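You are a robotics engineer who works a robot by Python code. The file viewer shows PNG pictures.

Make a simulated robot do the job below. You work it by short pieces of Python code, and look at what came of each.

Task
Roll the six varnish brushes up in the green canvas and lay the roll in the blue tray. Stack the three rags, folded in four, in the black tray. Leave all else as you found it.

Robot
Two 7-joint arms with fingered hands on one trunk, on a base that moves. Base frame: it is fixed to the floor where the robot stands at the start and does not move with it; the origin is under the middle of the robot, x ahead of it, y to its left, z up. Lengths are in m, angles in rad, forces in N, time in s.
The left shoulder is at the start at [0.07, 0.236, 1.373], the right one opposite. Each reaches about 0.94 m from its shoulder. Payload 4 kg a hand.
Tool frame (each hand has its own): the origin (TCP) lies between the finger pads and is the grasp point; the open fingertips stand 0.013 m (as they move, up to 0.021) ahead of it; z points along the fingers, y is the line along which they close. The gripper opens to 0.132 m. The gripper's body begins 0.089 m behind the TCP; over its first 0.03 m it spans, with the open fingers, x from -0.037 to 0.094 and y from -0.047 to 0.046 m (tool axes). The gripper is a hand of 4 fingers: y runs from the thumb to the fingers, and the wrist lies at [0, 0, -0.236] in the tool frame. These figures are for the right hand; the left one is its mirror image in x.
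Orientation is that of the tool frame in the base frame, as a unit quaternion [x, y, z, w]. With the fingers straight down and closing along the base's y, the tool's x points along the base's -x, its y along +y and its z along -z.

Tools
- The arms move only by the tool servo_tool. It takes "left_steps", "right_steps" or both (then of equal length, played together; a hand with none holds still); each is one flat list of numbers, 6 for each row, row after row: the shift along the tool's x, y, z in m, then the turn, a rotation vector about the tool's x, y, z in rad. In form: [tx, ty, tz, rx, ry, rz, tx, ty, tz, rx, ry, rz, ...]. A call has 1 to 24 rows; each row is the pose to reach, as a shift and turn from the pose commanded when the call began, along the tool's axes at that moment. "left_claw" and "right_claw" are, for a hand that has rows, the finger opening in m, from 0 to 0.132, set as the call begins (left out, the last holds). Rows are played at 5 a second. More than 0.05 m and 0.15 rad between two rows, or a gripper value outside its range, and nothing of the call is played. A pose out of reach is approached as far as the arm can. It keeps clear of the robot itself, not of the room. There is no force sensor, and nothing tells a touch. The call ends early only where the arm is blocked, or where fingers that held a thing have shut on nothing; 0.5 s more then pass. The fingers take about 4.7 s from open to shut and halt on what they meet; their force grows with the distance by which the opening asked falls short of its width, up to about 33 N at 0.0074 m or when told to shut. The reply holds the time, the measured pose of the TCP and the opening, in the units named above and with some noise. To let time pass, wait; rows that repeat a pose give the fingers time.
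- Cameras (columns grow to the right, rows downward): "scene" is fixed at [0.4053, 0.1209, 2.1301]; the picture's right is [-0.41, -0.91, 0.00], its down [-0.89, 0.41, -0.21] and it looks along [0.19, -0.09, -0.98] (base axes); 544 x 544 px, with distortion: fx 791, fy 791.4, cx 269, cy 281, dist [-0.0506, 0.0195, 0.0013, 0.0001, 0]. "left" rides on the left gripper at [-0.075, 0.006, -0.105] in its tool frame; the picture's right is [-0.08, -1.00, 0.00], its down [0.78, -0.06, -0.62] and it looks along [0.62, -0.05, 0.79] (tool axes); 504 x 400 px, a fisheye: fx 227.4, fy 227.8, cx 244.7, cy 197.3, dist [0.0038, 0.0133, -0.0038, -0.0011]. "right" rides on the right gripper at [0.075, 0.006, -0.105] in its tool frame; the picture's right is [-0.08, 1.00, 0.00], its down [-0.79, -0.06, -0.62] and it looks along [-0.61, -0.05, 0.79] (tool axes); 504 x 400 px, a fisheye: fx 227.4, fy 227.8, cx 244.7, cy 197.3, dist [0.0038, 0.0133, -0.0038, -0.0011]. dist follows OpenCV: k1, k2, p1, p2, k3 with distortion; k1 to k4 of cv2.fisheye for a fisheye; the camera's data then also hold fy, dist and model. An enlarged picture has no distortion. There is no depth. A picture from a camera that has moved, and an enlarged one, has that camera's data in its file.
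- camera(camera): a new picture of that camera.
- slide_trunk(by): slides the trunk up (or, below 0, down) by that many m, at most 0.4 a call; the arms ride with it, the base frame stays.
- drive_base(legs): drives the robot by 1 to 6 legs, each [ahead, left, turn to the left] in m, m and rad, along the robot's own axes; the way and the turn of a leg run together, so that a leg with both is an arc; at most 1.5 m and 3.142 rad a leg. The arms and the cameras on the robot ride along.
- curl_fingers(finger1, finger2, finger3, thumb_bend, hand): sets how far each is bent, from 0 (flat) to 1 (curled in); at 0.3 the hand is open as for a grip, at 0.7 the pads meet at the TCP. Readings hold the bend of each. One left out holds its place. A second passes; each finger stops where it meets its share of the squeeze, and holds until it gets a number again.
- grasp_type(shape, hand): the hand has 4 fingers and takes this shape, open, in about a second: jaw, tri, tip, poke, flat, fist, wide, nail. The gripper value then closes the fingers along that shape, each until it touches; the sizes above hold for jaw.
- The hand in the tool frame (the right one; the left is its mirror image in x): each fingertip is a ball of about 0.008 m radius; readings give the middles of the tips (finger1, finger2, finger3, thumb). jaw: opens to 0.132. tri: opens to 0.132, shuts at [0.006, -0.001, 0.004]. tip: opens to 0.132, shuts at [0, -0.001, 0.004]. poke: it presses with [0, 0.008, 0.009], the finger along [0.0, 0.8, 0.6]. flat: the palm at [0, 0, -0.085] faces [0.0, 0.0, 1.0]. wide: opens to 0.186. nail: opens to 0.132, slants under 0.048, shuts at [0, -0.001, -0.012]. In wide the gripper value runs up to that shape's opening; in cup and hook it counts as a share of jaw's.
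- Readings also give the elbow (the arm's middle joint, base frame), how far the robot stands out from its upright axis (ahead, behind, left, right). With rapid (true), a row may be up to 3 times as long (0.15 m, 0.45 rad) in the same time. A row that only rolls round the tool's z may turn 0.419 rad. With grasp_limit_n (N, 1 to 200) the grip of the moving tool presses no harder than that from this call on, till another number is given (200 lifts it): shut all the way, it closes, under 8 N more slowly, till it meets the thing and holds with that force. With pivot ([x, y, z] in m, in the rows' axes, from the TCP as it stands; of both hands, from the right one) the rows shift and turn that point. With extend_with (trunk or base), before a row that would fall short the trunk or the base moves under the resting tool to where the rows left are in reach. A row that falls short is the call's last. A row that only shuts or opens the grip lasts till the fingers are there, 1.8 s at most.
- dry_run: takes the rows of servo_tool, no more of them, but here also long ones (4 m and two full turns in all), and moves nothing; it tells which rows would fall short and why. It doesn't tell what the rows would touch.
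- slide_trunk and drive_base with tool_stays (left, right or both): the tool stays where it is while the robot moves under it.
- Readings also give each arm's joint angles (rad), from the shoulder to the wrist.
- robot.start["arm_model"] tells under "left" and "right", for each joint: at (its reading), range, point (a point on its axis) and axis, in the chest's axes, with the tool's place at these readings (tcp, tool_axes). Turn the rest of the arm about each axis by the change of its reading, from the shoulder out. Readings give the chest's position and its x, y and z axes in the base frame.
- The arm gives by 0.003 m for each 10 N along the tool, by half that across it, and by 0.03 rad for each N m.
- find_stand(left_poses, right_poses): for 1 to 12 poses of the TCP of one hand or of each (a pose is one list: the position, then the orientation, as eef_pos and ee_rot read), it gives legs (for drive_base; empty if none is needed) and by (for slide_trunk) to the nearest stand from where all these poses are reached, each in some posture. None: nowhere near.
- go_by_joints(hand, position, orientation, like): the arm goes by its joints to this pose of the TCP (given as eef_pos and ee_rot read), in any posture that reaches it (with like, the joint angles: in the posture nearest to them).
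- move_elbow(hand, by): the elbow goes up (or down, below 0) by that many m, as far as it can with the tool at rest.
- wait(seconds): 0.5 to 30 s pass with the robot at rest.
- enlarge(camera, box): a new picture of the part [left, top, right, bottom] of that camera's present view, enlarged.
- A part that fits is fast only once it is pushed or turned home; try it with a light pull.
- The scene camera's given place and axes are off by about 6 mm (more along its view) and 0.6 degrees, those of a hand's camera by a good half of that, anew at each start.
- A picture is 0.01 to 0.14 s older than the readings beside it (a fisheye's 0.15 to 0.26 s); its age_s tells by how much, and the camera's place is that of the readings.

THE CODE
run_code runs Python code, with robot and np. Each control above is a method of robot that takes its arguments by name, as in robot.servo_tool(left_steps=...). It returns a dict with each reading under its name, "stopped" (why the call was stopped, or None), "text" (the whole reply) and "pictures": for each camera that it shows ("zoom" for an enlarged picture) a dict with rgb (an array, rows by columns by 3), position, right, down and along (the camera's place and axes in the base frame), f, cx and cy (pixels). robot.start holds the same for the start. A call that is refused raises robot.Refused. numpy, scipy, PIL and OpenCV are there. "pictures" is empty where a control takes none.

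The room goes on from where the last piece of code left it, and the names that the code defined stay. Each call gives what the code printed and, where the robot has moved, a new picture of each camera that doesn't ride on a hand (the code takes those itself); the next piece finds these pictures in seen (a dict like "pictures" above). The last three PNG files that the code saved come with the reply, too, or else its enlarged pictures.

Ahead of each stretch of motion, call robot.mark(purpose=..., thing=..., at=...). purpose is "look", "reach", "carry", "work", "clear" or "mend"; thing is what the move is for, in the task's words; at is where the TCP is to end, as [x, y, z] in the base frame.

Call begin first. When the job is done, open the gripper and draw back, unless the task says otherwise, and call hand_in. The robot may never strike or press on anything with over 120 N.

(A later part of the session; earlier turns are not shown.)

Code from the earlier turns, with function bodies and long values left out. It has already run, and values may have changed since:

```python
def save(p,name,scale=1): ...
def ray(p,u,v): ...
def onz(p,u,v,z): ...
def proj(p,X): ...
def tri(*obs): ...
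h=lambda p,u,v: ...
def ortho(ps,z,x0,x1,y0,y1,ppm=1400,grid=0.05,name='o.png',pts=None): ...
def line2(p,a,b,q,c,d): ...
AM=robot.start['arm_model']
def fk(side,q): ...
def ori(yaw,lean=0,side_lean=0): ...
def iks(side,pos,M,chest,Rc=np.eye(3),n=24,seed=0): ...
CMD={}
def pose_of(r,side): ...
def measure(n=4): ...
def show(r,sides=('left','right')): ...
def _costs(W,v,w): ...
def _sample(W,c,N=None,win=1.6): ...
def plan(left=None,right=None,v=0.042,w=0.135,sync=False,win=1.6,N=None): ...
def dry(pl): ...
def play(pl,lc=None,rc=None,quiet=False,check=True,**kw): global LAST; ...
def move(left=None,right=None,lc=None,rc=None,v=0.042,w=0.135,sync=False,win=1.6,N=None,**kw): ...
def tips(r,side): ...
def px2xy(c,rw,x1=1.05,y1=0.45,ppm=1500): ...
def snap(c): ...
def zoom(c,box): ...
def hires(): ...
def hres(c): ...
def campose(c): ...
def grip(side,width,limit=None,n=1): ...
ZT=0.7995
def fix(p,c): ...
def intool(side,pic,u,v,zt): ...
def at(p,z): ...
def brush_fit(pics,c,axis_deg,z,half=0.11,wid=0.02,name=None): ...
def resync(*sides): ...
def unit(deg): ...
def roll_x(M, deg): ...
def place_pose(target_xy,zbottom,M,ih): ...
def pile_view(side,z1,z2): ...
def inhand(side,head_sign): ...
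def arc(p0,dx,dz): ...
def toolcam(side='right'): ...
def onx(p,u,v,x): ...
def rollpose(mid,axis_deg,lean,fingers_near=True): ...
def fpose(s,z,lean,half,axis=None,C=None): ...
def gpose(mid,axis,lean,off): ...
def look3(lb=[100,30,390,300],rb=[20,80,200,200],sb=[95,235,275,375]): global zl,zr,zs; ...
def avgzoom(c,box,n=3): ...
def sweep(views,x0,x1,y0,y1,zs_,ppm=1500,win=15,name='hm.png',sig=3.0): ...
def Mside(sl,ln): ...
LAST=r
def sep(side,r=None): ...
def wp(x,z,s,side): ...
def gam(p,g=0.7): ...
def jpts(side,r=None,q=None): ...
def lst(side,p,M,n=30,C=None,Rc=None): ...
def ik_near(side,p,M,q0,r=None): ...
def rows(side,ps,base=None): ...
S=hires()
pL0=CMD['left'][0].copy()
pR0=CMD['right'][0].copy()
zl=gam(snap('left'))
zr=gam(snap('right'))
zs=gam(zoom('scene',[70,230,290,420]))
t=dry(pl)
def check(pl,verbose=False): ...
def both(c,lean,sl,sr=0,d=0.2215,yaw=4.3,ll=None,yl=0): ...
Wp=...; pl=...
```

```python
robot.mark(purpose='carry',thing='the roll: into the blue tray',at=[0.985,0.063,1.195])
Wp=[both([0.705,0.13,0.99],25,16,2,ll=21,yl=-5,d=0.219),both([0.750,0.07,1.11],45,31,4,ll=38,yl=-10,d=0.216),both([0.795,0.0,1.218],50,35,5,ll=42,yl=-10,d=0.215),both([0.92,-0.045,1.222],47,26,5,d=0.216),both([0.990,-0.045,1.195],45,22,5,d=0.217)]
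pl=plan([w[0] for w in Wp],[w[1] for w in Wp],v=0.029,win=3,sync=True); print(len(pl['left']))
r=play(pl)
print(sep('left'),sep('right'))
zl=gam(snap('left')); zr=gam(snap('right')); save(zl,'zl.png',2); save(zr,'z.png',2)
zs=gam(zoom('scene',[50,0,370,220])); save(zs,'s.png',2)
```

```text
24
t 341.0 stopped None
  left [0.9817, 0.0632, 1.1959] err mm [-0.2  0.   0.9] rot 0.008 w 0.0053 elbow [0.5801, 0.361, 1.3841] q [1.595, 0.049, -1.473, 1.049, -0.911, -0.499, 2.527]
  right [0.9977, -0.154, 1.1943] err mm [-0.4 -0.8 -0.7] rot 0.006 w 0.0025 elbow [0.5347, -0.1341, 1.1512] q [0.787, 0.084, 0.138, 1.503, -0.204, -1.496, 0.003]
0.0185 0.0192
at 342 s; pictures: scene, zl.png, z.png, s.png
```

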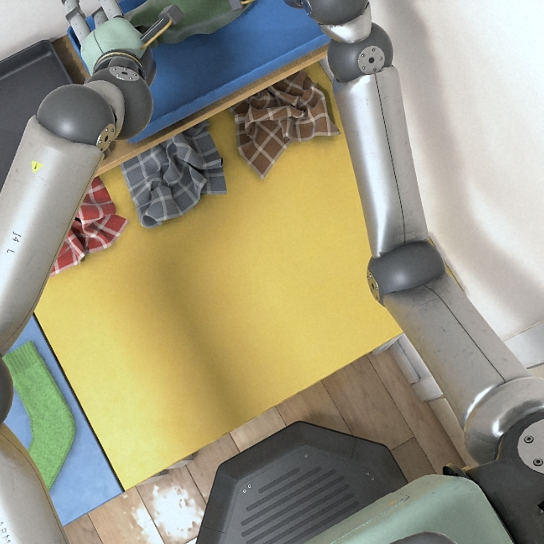

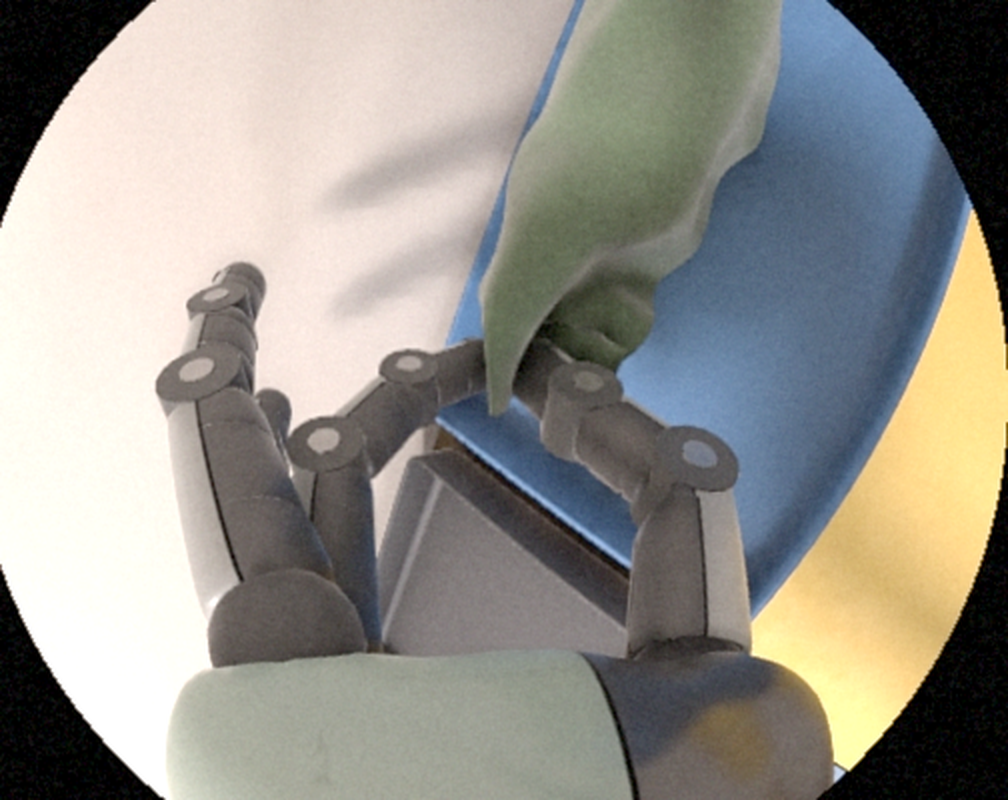

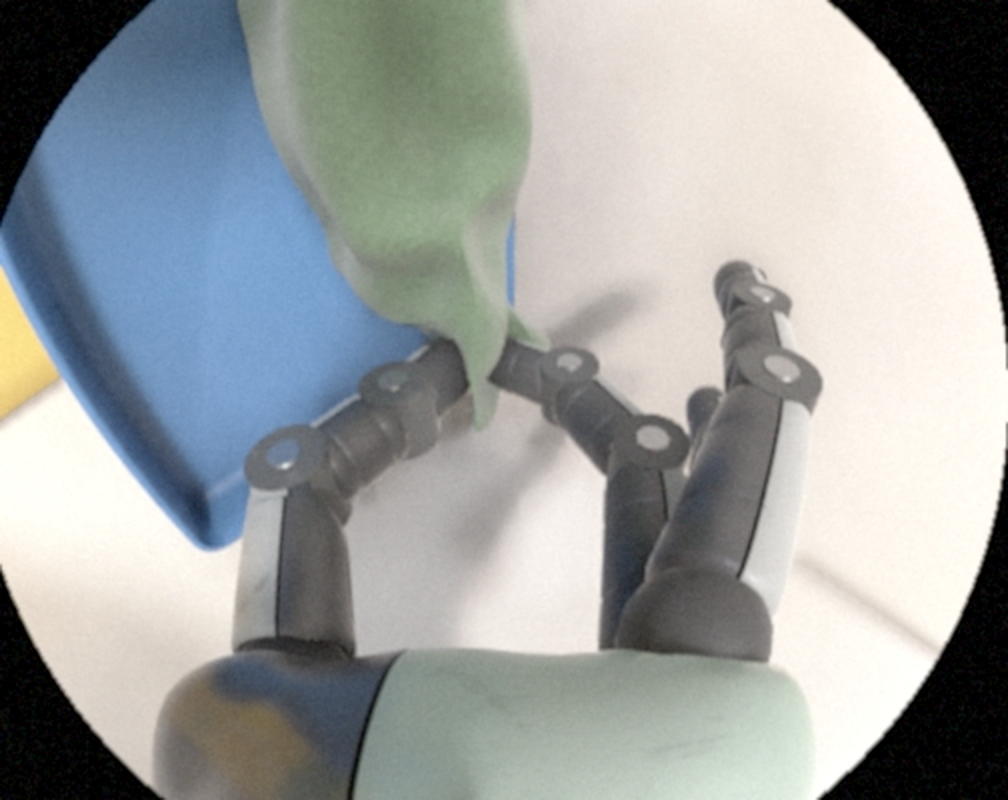

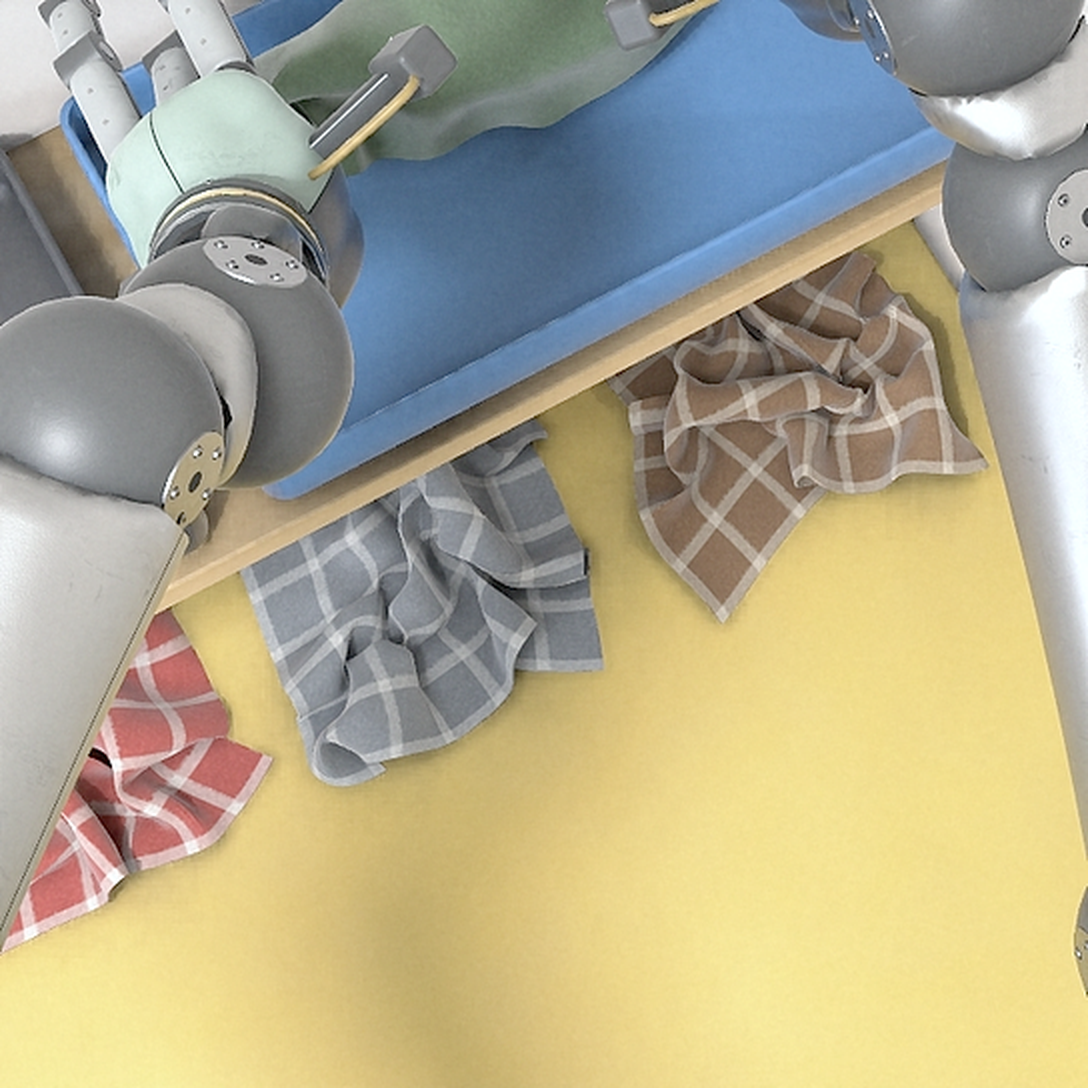

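```python
zl=gam(avgzoom('left',[180,120,380,320])); zs=gam(avgzoom('scene',[20,0,180,160])); zr=gam(avgzoom('right',[0,80,220,300]))
save(zl,'zl.png',2); save(zs,'s.png',2); save(zr,'z.png',2)
```

```text
at 346 s; pictures: zl.png, s.png, z.png
```

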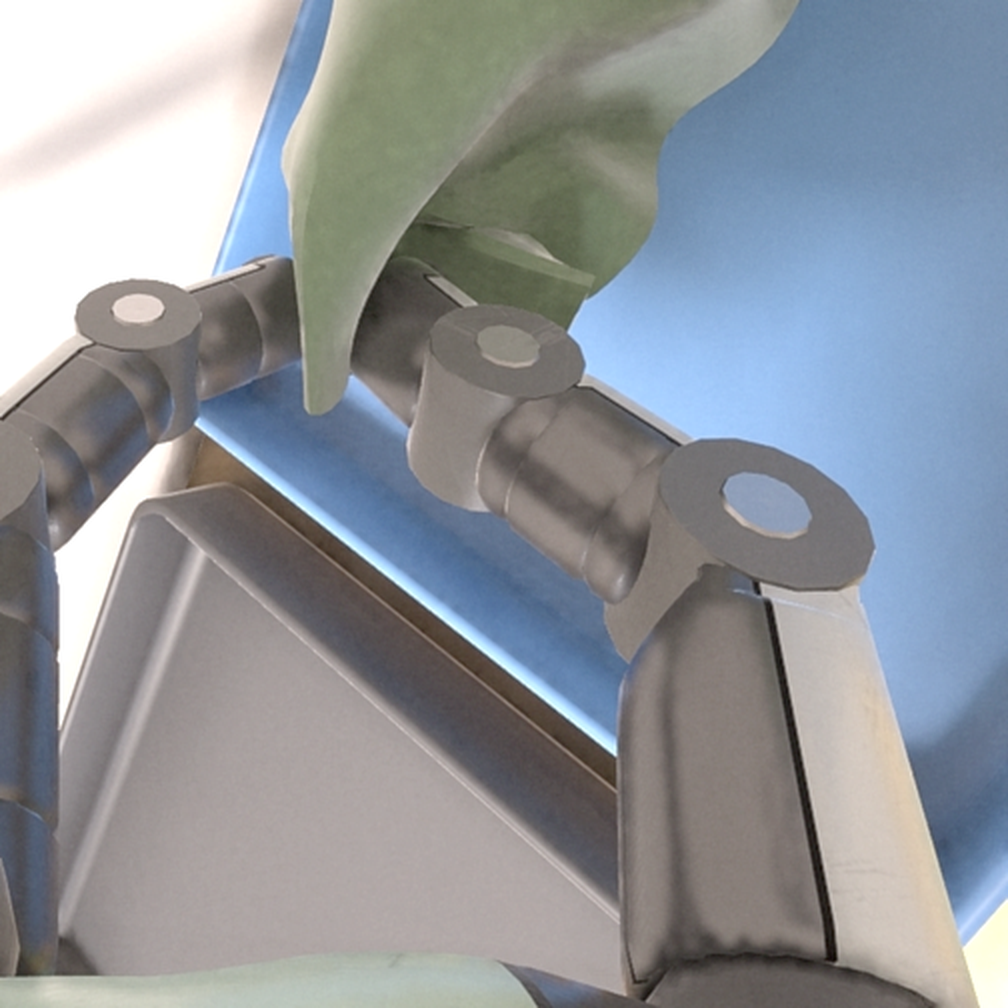

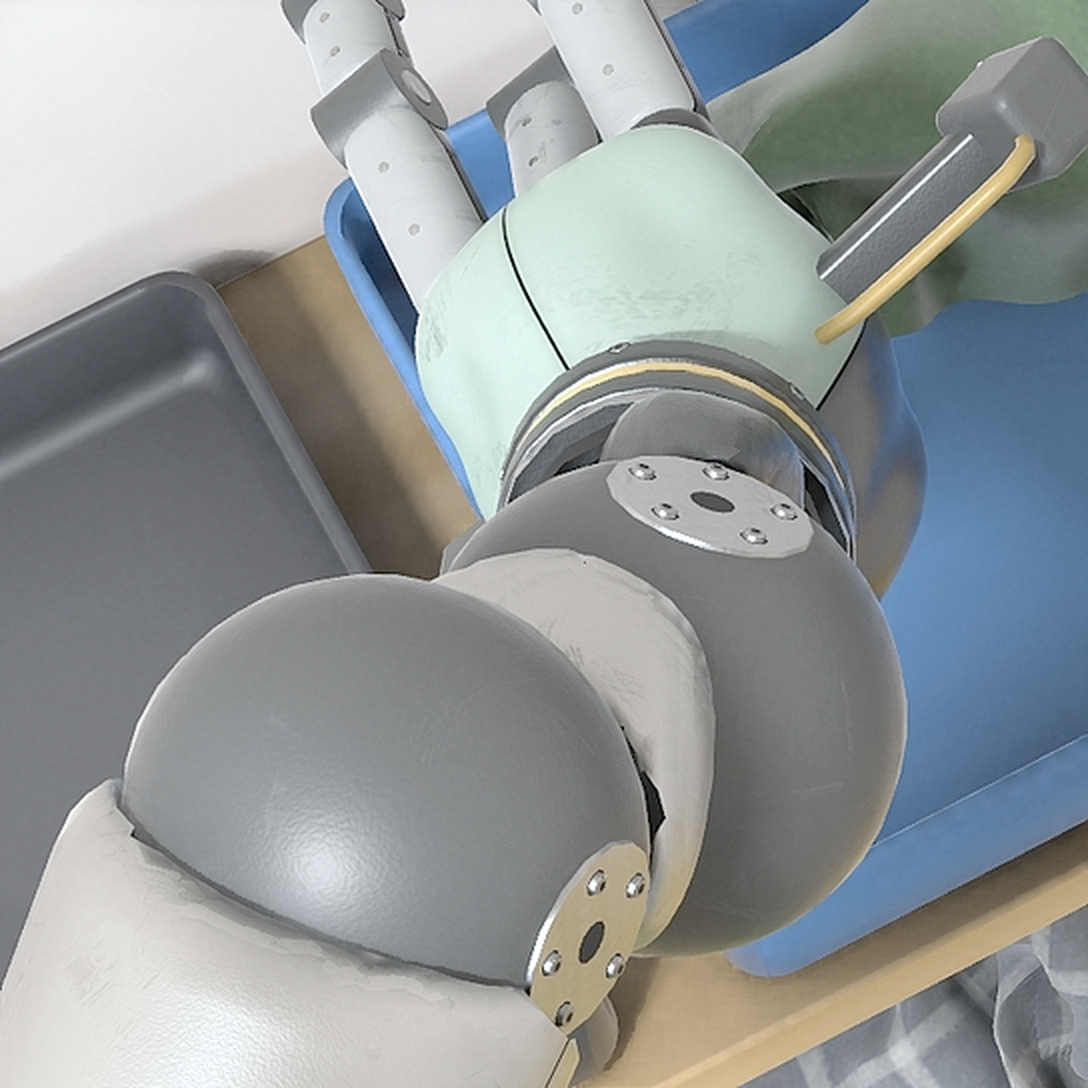

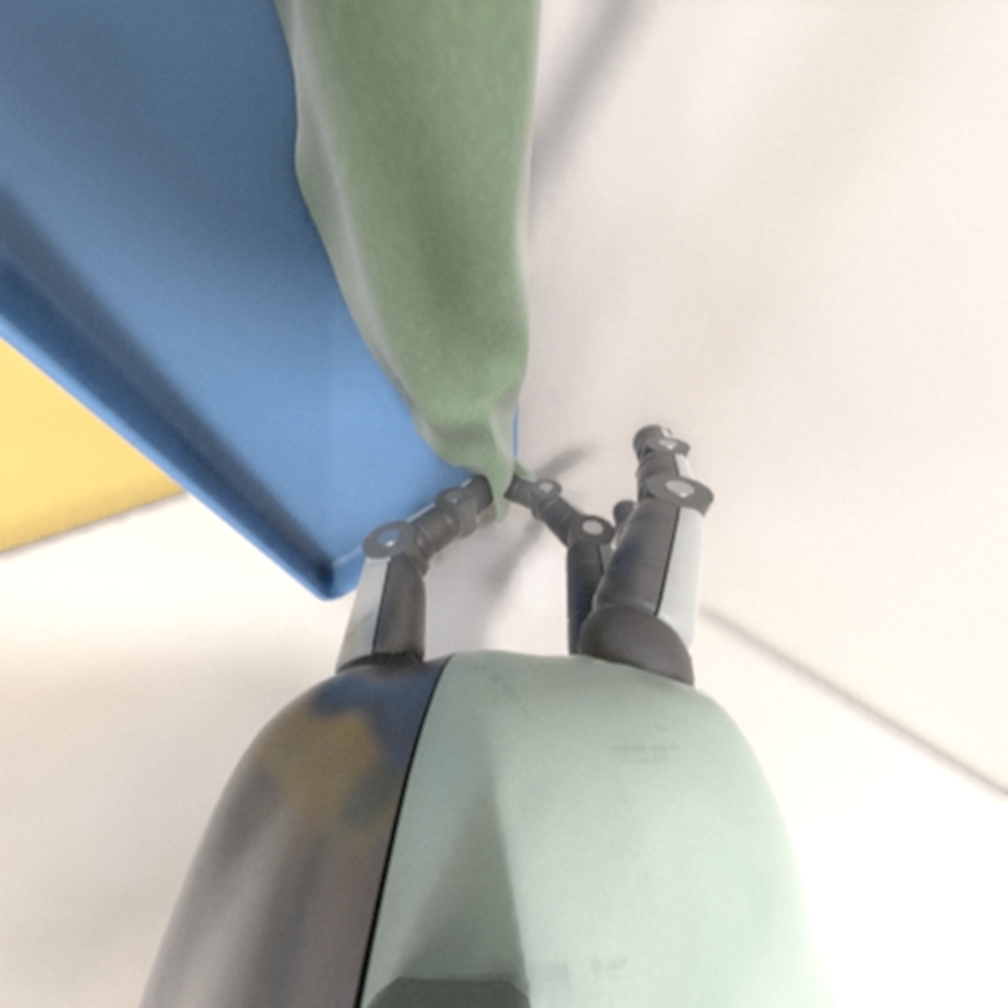

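```python
print('black rim far-right corner',tri(h(zl,143,505),h(zs,192,273)))
print('black floor corner',tri(h(zl,195,555),h(zs,208,378)))
zs2=[p for p in S[1:]]
s_old=S[0]
# blue near-right rim corner from earlier scene picture
z2=gam(avgzoom('scene',[290,0,380,90])); save(z2,'s.png',2)
for z in (1.13,1.135,1.14,1.145,1.15): print(z,'R near-right',onz(zr,328/2,598/2,z).round(3),'near rim',onz(zr,5/2,333/2,z).round(3),'L near rim',onz(zl,985/2,900/2,z).round(3),'scene near rim',onz(zs,1000/2,783/2,z).round(3))
for z in (1.13,1.135,1.14,1.145,1.15): print(z,'L left rim',onz(zl,400/2,580/2,z).round(3),'scene left rim',onz(zs,395/2,360/2,z).round(3))
```

```text
black rim far-right corner (array([1.0543, 0.1682, 1.13  ]), [0.0005, 0.0005])
black floor corner (array([1.0363, 0.1742, 1.1217]), [0.0, 0.0])
1.13 R near-right [ 0.902 -0.231  1.13 ] near rim [ 0.887 -0.086  1.13 ] L near rim [0.871 0.101 1.13 ] scene near rim [0.879 0.059 1.13 ]
1.135 R near-right [ 0.903 -0.226  1.135] near rim [ 0.888 -0.085  1.135] L near rim [0.872 0.098 1.135] scene near rim [0.877 0.059 1.135]
1.14 R near-right [ 0.904 -0.22   1.14 ] near rim [ 0.889 -0.085  1.14 ] L near rim [0.874 0.096 1.14 ] scene near rim [0.875 0.06  1.14 ]
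1.145 R near-right [ 0.905 -0.215  1.145] near rim [ 0.891 -0.085  1.145] L near rim [0.875 0.093 1.145] scene near rim [0.872 0.06  1.145]
1.15 R near-right [ 0.905 -0.209  1.15 ] near rim [ 0.892 -0.084  1.15 ] L near rim [0.876 0.091 1.15 ] scene near rim [0.87 0.06 1.15]
1.13 L left rim [0.978 0.129 1.13 ] scene left rim [1.019 0.137 1.13 ]
1.135 L left rim [0.976 0.126 1.135] scene left rim [1.016 0.137 1.135]
1.14 L left rim [0.974 0.123 1.14 ] scene left rim [1.013 0.137 1.14 ]
1.145 L left rim [0.972 0.119 1.145] scene left rim [1.01  0.137 1.145]
1.15 L left rim [0.97  0.116 1.15 ] scene left rim [1.007 0.136 1.15 ]
at 349 s; pictures: s.png
```

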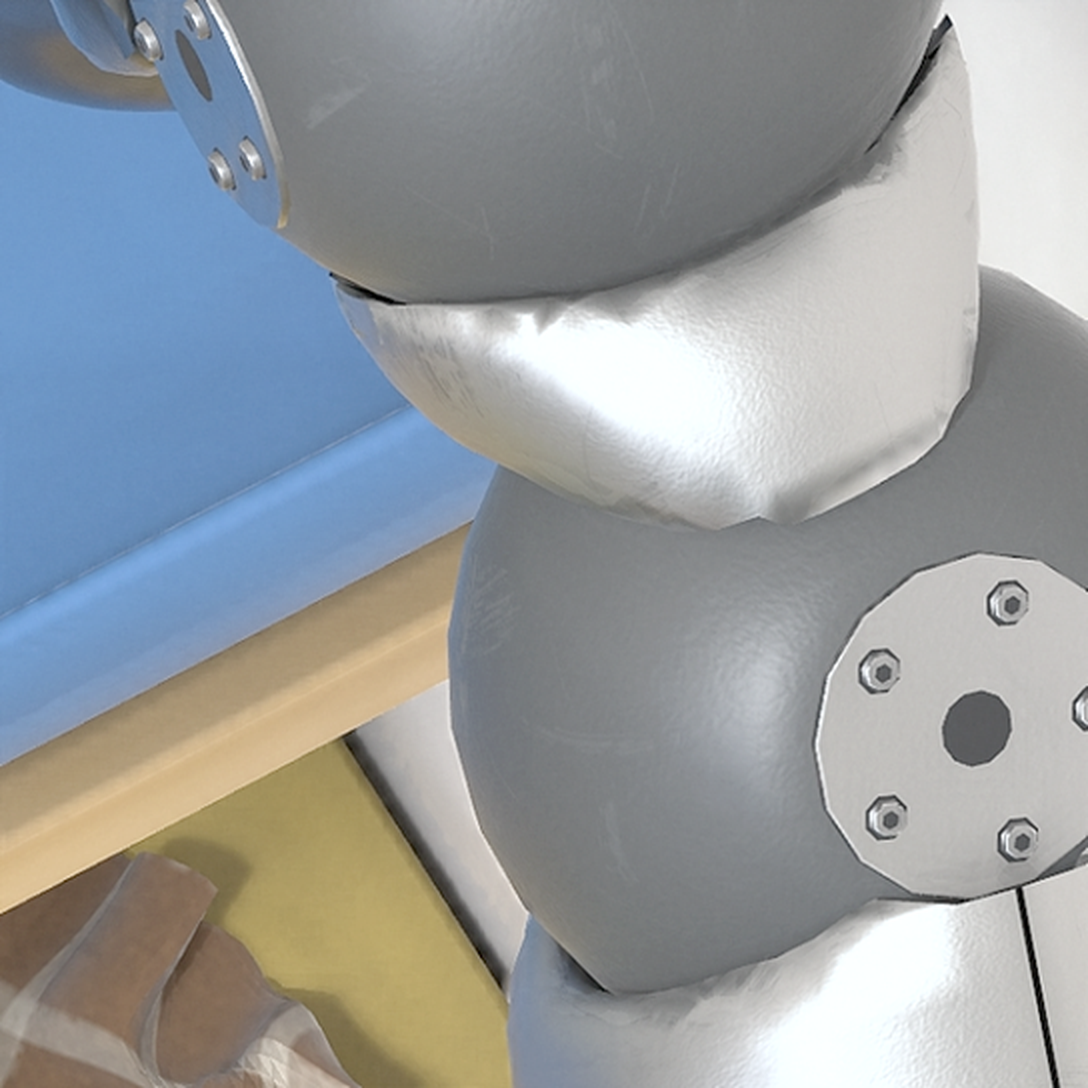

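```python
robot.mark(purpose='carry',thing='the roll: lay it in the blue tray',at=[0.944,0.060,1.140])
Wp=[both([0.999,-0.044,1.176],46,22,5,d=0.217),both([0.999,-0.044,1.156],46,22,5,d=0.217),both([0.985,-0.045,1.146],43,21,5,d=0.217),both([0.953,-0.048,1.140],33,20,4,d=0.218)]
r=move([w[0] for w in Wp],[w[1] for w in Wp],v=0.009,win=1.6,sync=True)
print(sep('left'),sep('right'))
zl=gam(snap('left')); zr=gam(snap('right')); save(zl,'zl.png',2); save(zr,'z.png',2)
zs=gam(zoom('scene',[70,0,330,180])); save(zs,'s.png',2)
```

```text
t 351.7 stopped None
  left [0.9447, 0.0607, 1.1406] err mm [-0.1  0.   0.6] rot 0.006 w 0.0053 elbow [0.58, 0.3559, 1.371] q [1.559, 0.033, -1.457, 1.005, -1.038, -0.358, 2.513]
  right [0.9614, -0.1579, 1.14] err mm [ 0.2 -1.2  0. ] rot 0.007 w 0.0025 elbow [0.5281, -0.1309, 1.1412] q [0.757, 0.072, 0.157, 1.491, -0.202, -1.663, 0.0]
0.0185 0.0177
at 353 s; pictures: scene, zl.png, z.png, s.png
```

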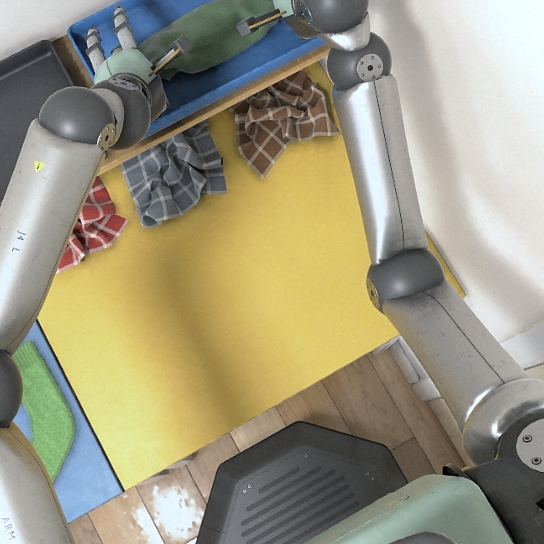

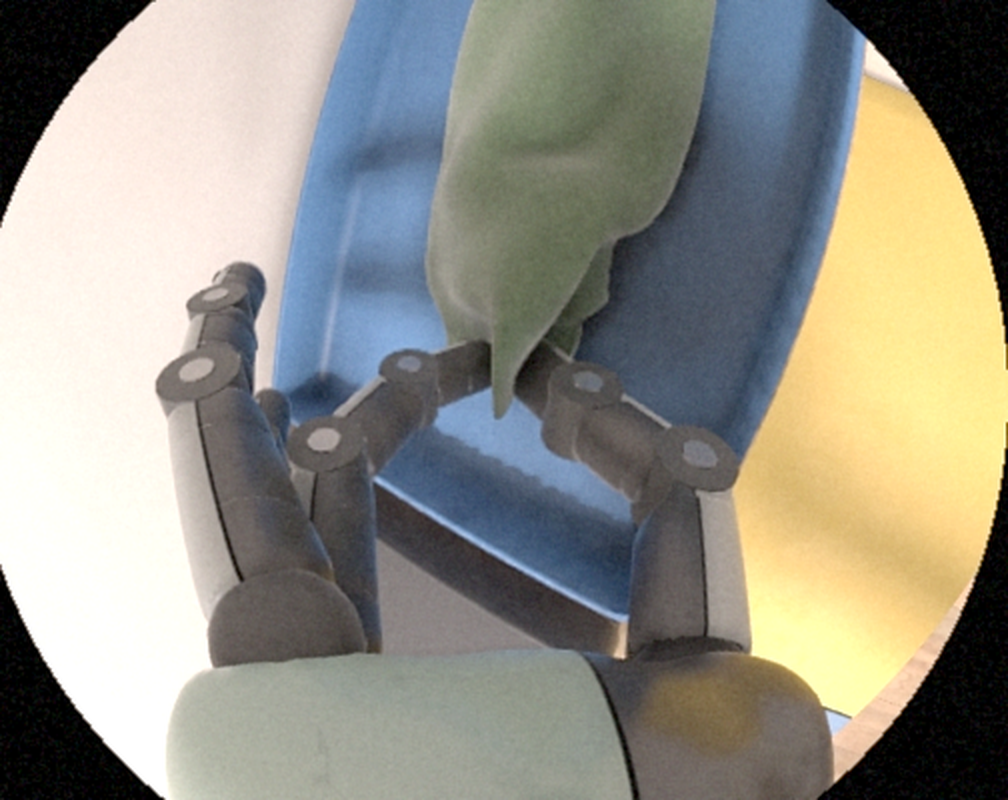

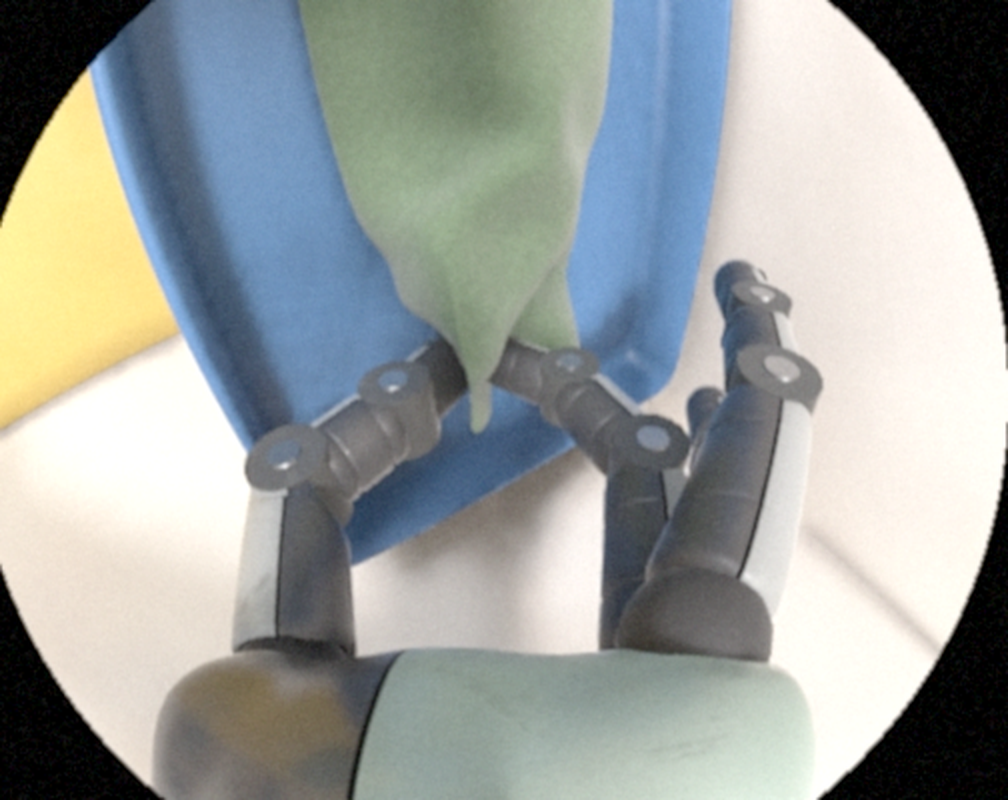

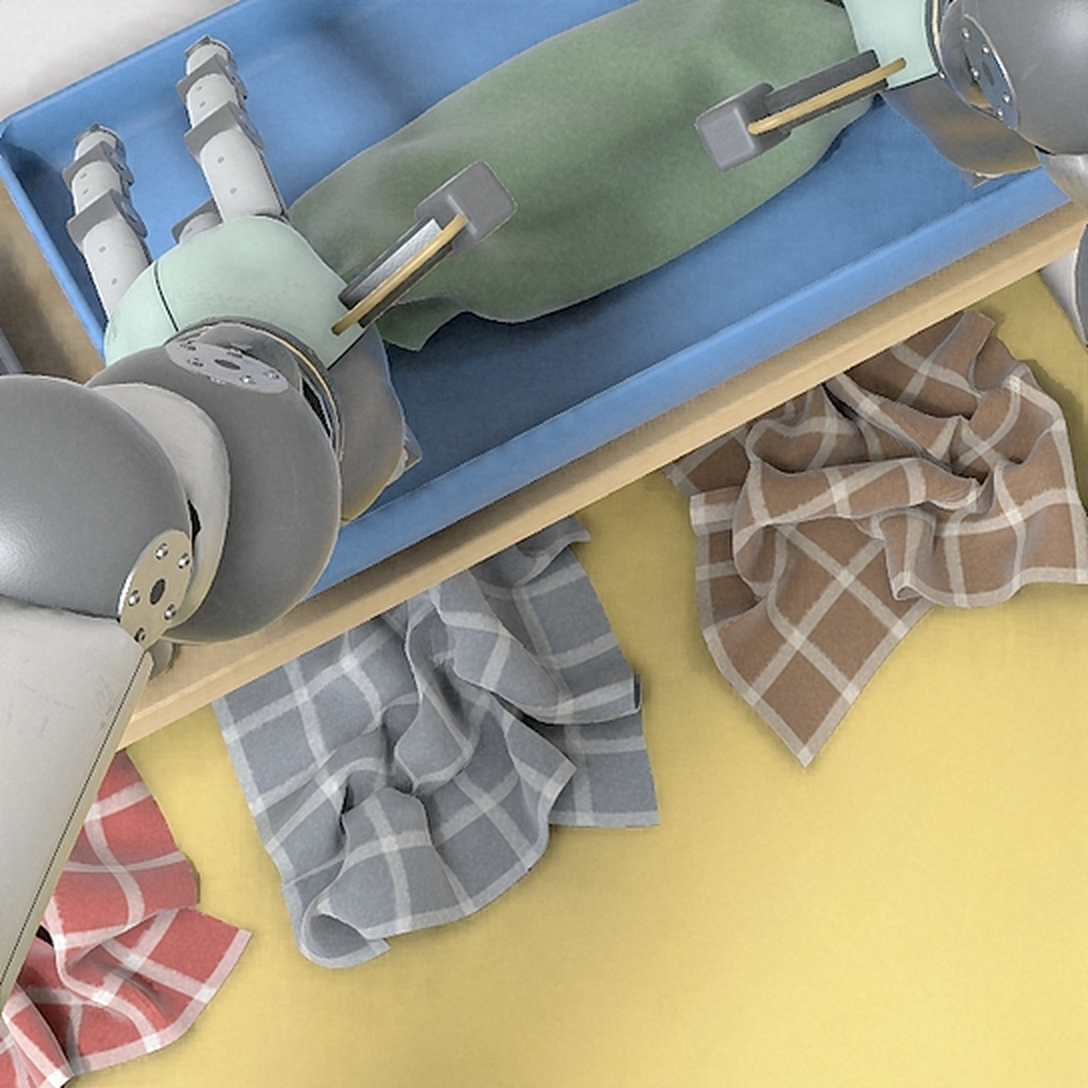

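```python
w1=both([0.951,-0.048,1.128],25,20,4,d=0.218)
r=move([w1[0]],[w1[1]],v=0.005,win=1.2,sync=True)
robot.mark(purpose='clear',thing='the roll in the blue tray',at=[0.90,0.10,1.22])
w2=both([0.951,-0.048,1.131],25,20,4,d=0.222); w3=both([0.948,-0.046,1.160],28,21,5,d=0.240); w4=both([0.915,-0.035,1.215],38,24,8,d=0.26)
r=move([(*w2[0],None,4),(*w3[0],0.010),(*w4[0],0.02)],[(*w2[1],None,4),(*w3[1],0.010),(*w4[1],0.02)],lc=0.024,rc=0.024,win=1.3,sync=True)
zl=gam(snap('left')); zr=gam(snap('right')); save(zl,'zl.png',2); save(zr,'z.png',2)
zs=gam(zoom('scene',[70,0,330,180])); save(zs,'s.png',2)
```

```text
t 356.9 stopped None
  left [0.9429, 0.0604, 1.1288] err mm [ 0.1 -0.3  0.8] rot 0.006 w 0.0056 elbow [0.5791, 0.3262, 1.3772] q [1.574, -0.052, -1.44, 0.771, -1.112, -0.183, 2.405]
  right [0.9585, -0.1574, 1.1276] err mm [-0.7 -0.7 -0.4] rot 0.005 w 0.0028 elbow [0.544, -0.1341, 1.1599] q [0.827, 0.087, 0.124, 1.367, -0.192, -1.752, 0.014]
t 360.6 stopped None
  left [0.9045, 0.0947, 1.2157] err mm [-0.8  0.1  0.7] rot 0.003 w 0.023 elbow [0.5701, 0.4292, 1.3879] q [1.59, 0.246, -1.347, 1.403, -1.145, -0.473, 2.71]
  right [0.9252, -0.1657, 1.2142] err mm [ 0.5 -1.1 -0.8] rot 0.006 w 0.0252 elbow [0.526, -0.131, 1.1419] q [0.75, 0.072, 0.159, 1.717, -0.223, -1.798, -0.035]
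at 361 s; pictures: scene, zl.png, z.png, s.png
```

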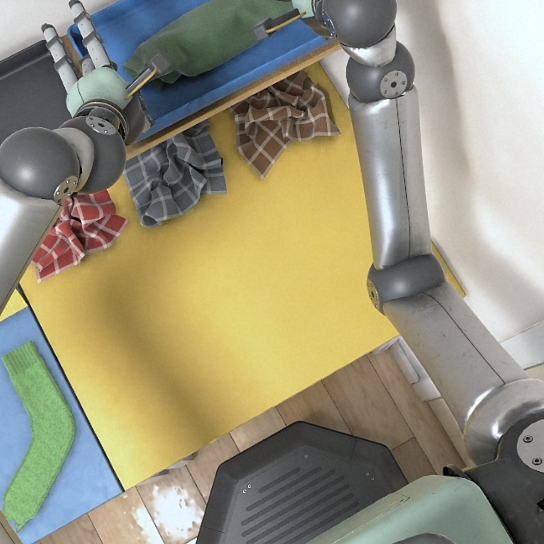

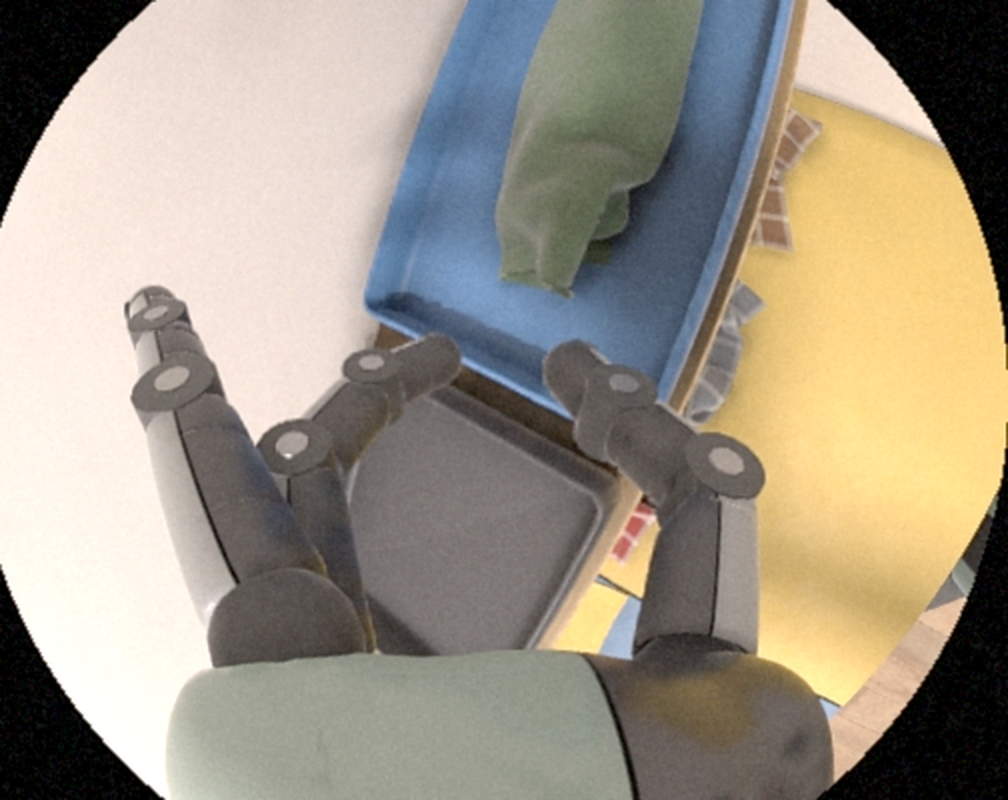

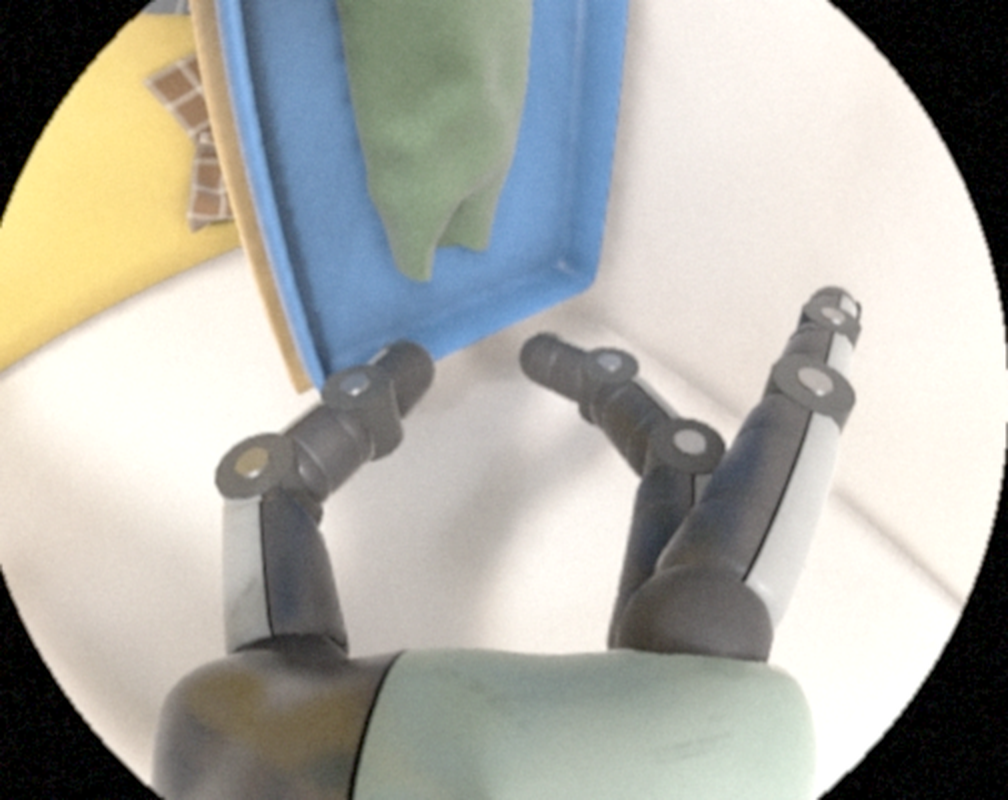

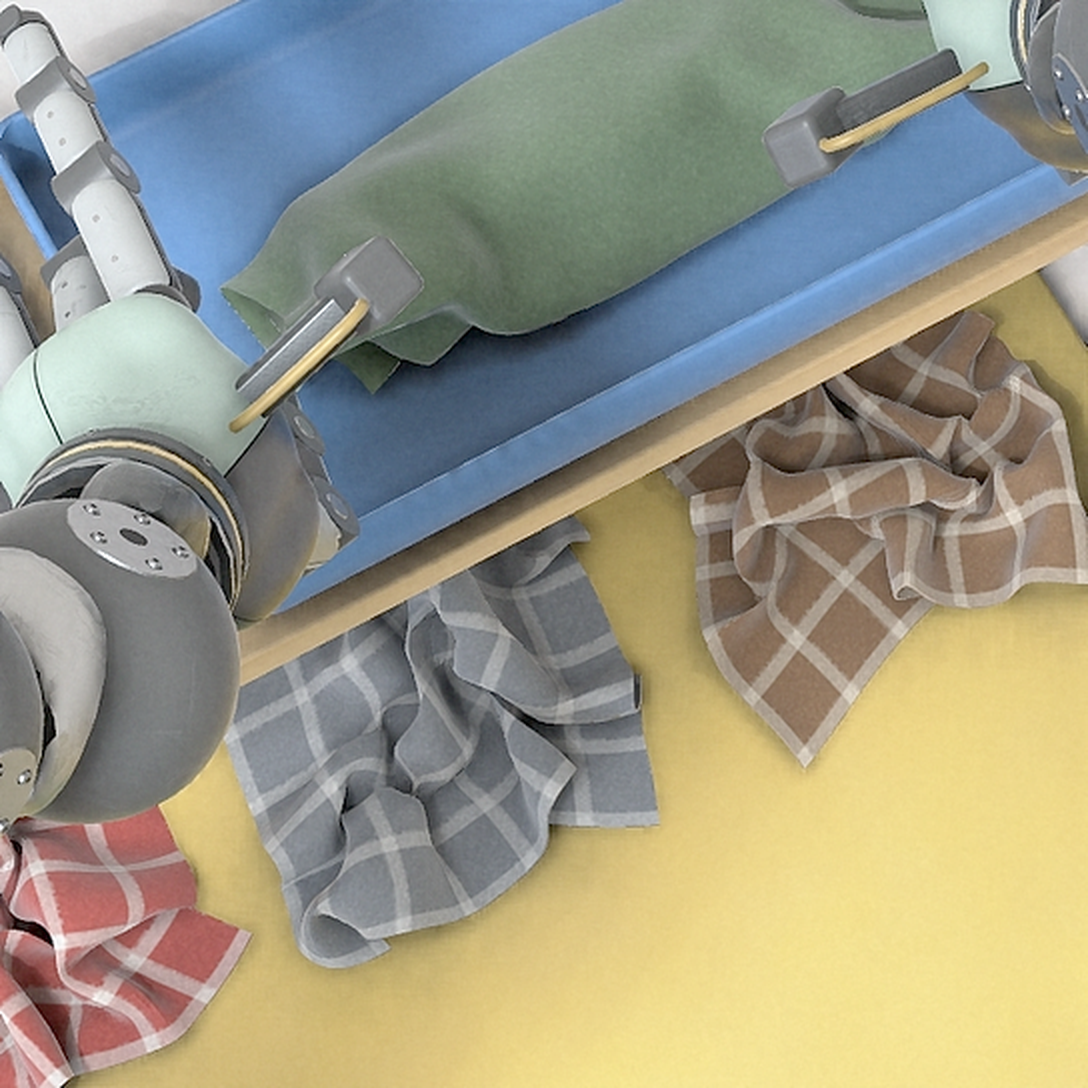

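```python
pl_=gam(snap('left')); zl=gam(avgzoom('left',[150,170,340,340]))
ortho([pl_,zl],1.128,0.80,1.10,0.10,0.50,ppm=2400,grid=0.02,name='o.png');
S=hires(); ortho([gam(p,0.85) for p in S],ZT+0.008,0.78,1.04,-0.30,0.42,ppm=2000,grid=0.02,name='o2.png');
save(zl,'zl.png',2)
```

```text
at 361 s; pictures: o.png, o2.png, zl.png
```

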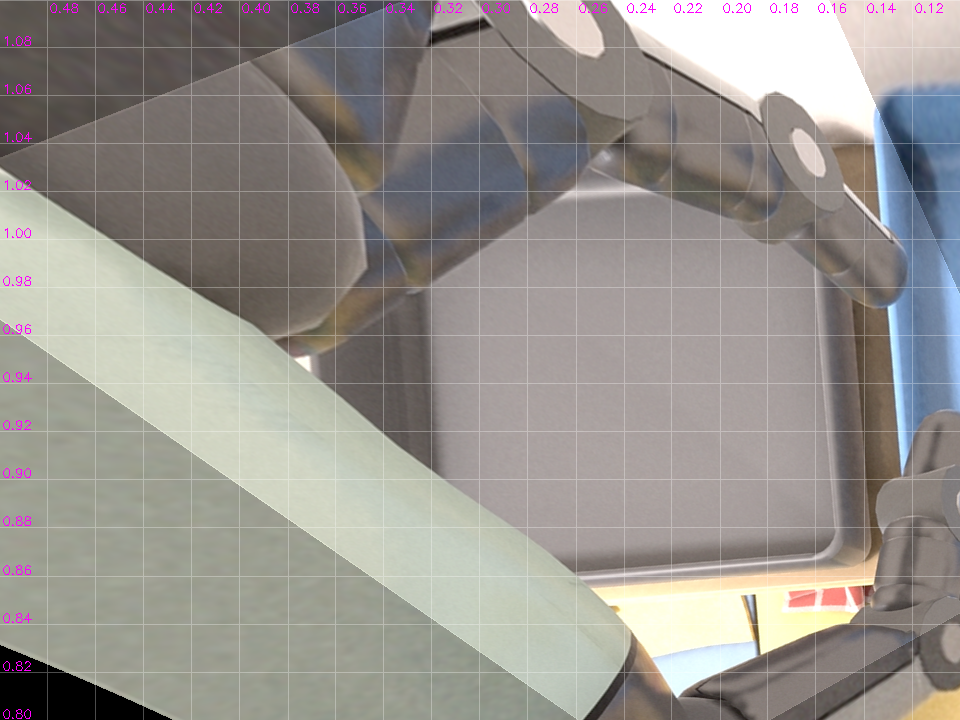

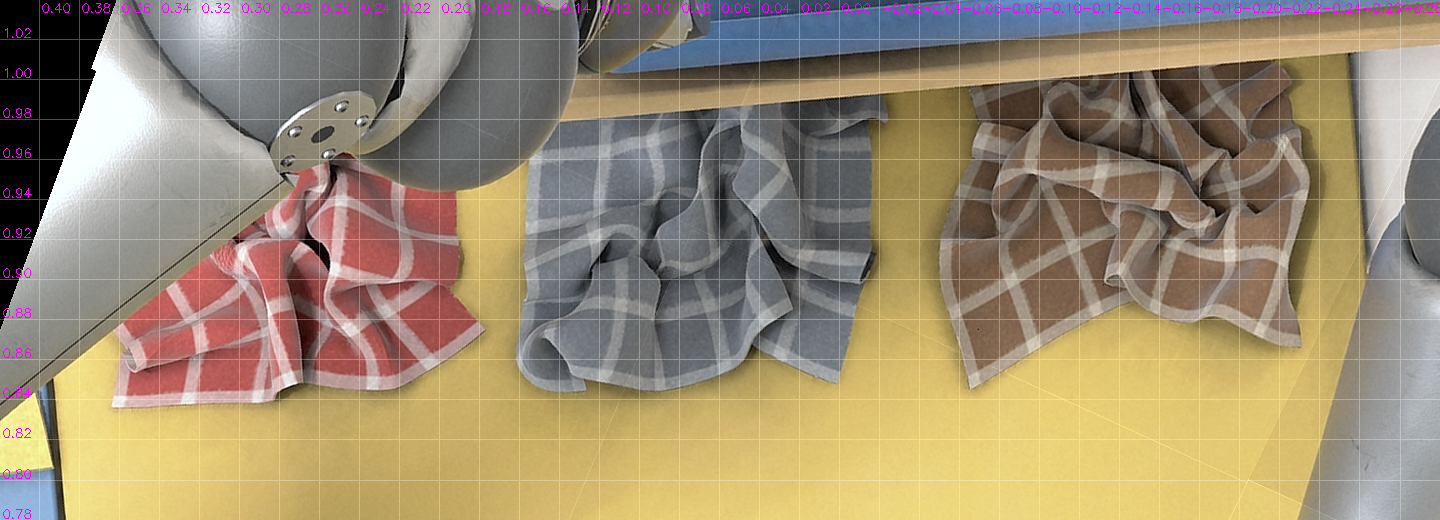

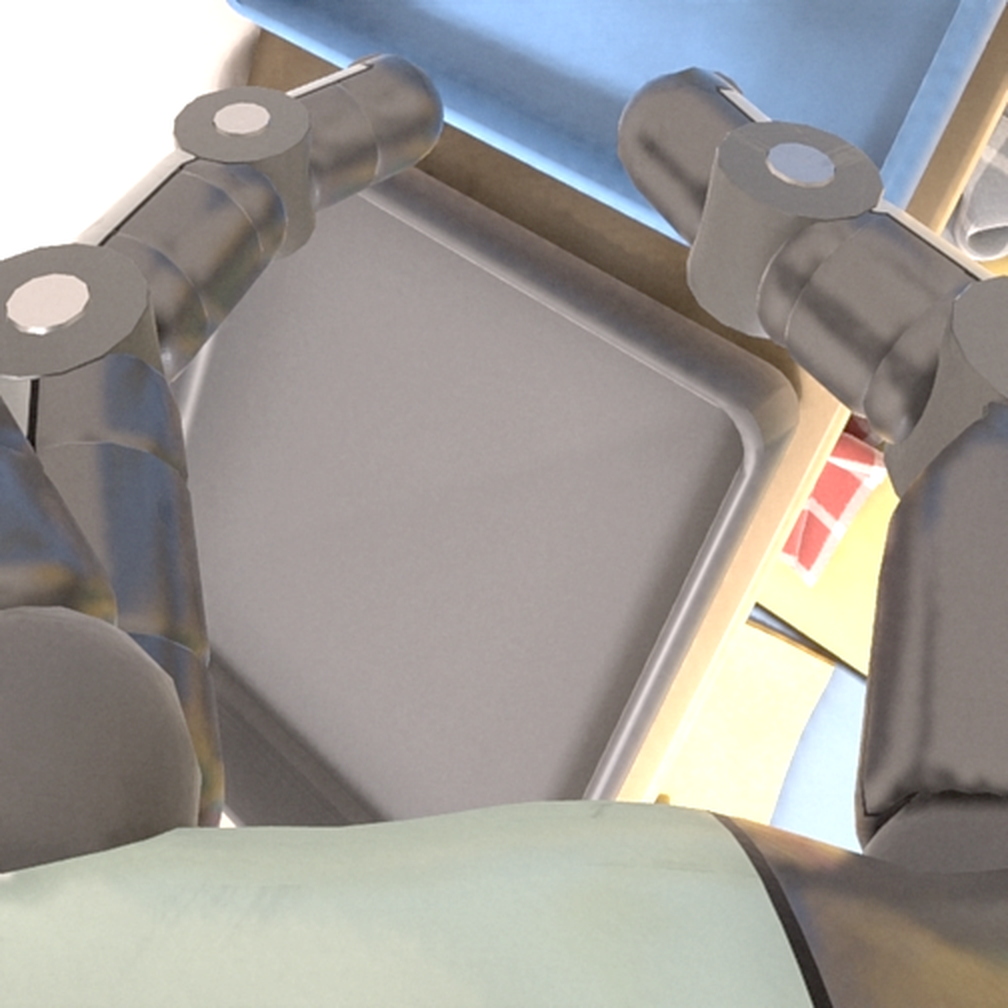

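```python
L=[([0.80,0.16,1.205],ori(20,44,18)),([0.750,0.19,1.10],ori(55,42,8)),([0.755,0.19,0.98],ori(85,32,0)),([0.795,0.175,0.895],ori(94,25))]
Rr=[([0.81,-0.11,1.205],ori(-12,46,5)),([0.765,-0.04,1.10],ori(-45,44,3)),([0.770,0.0,0.98],ori(-77,32,0)),([0.808,0.015,0.895],ori(-86,25))]
pl=plan(L,Rr,sync=True,v=0.04); print(len(pl['left'])); print(dry(pl)); print(check(pl,True))
```

```text
17
left hand would fall short: row 4, 5, 6, 7, 8, 9, 10, 11, 12, 13, 14, 15, 16, 17 (row 4: joint 5, 7 at its end (1 is at the shoulder); short by 0.034 m and 0.07 rad; another posture of the arm reaches the last pose; with extend_with the robot looks for a place from which the rows are in reach)
left fingertips at the last pose, as now bent (base frame): [[0.804, 0.277, 0.914], [0.796, 0.195, 0.891], [0.763, 0.274, 0.895], [0.798, 0.153, 0.891]]
right fingertips at the last pose, as now bent (base frame): [[0.831, -0.087, 0.915], [0.812, -0.006, 0.89], [0.79, -0.09, 0.895], [0.809, 0.036, 0.891]]
left [0.895 0.101 1.214] [ 1.58  0.27 -1.34  1.44 -1.16 -0.49  2.75] [0.57 0.44 1.38] 0.0
left [0.837 0.137 1.209] [ 1.37  0.33 -1.07  1.73 -1.47 -0.76  3.  ] [0.56 0.46 1.32] 0.0002
left [0.791 0.165 1.186] [ 1.08  0.42 -0.87  1.92 -1.47 -0.94  3.  ] [0.52 0.49 1.24] 0.039
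left [0.77  0.178 1.141] [ 0.74  0.32 -0.66  1.98 -1.47 -1.22  3.  ] [0.47 0.46 1.14] 0.0479
left [0.752 0.189 1.095] [ 0.3  -0.23 -0.16  2.05 -1.23 -1.76  2.27] [0.37 0.27 1.06] 0.0001
left [0.752 0.19  1.046] [ 0.32 -0.08 -0.29  1.95 -1.16 -1.71  2.57] [0.37 0.32 1.06] 0.0
left [0.754 0.19  0.997] [ 0.35  0.03 -0.41  1.83 -1.04 -1.64  2.8 ] [0.38 0.36 1.06] 0.0
left [0.776 0.182 0.935] [ 0.45  0.1  -0.57  1.61 -0.86 -1.49  2.92] [0.41 0.38 1.07] 0.0
left [0.795 0.175 0.895] [ 0.52  0.1  -0.64  1.42 -0.75 -1.38  2.94] [0.43 0.38 1.08] 0.0
left [0.795 0.175 0.895] [ 0.52  0.1  -0.64  1.42 -0.75 -1.38  2.94] [0.43 0.38 1.08] 0.0
right [ 0.914 -0.16   1.214] [ 0.72  0.06  0.15  1.76 -0.21 -1.8  -0.01] [ 0.52 -0.13  1.13] 0.0
right [ 0.85  -0.129  1.209] [ 0.54  0.01  0.12  2.05 -0.15 -1.83  0.14] [ 0.47 -0.11  1.09] 0.0
right [ 0.802 -0.097  1.186] [ 0.37  0.03  0.01  2.23 -0.1  -1.8   0.43] [ 0.42 -0.12  1.06] 0.0
right [ 0.783 -0.067  1.141] [ 0.25  0.13 -0.13  2.26 -0.05 -1.72  0.81] [ 0.38 -0.15  1.05] 0.0
right [ 0.767 -0.04   1.095] [ 0.18  0.25 -0.29  2.25  0.03 -1.64  1.2 ] [ 0.36 -0.19  1.05] 0.0
right [ 0.767 -0.022  1.046] [ 0.18  0.27 -0.39  2.15  0.12 -1.61  1.43] [ 0.36 -0.19  1.05] 0.0
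right [ 0.769 -0.006  0.997] [ 0.17  0.21 -0.41  2.03  0.21 -1.57  1.57] [ 0.36 -0.17  1.04] 0.0
right [0.79  0.008 0.935] [ 0.19  0.1  -0.37  1.8   0.25 -1.49  1.63] [ 0.36 -0.14  1.04] 0.0
right [0.808 0.015 0.895] [ 0.24  0.03 -0.33  1.63  0.25 -1.42  1.65] [ 0.38 -0.11  1.04] 0.0
right [0.808 0.015 0.895] [ 0.24  0.03 -0.33  1.63  0.25 -1.42  1.65] [ 0.38 -0.11  1.04] 0.0
{'left': (np.float64(0.0479), np.float64(0.0), np.float64(0.27)), 'right': (np.float64(0.0), np.float64(0.17), np.float64(-0.19))}
at 361 s; pictures: scene
```

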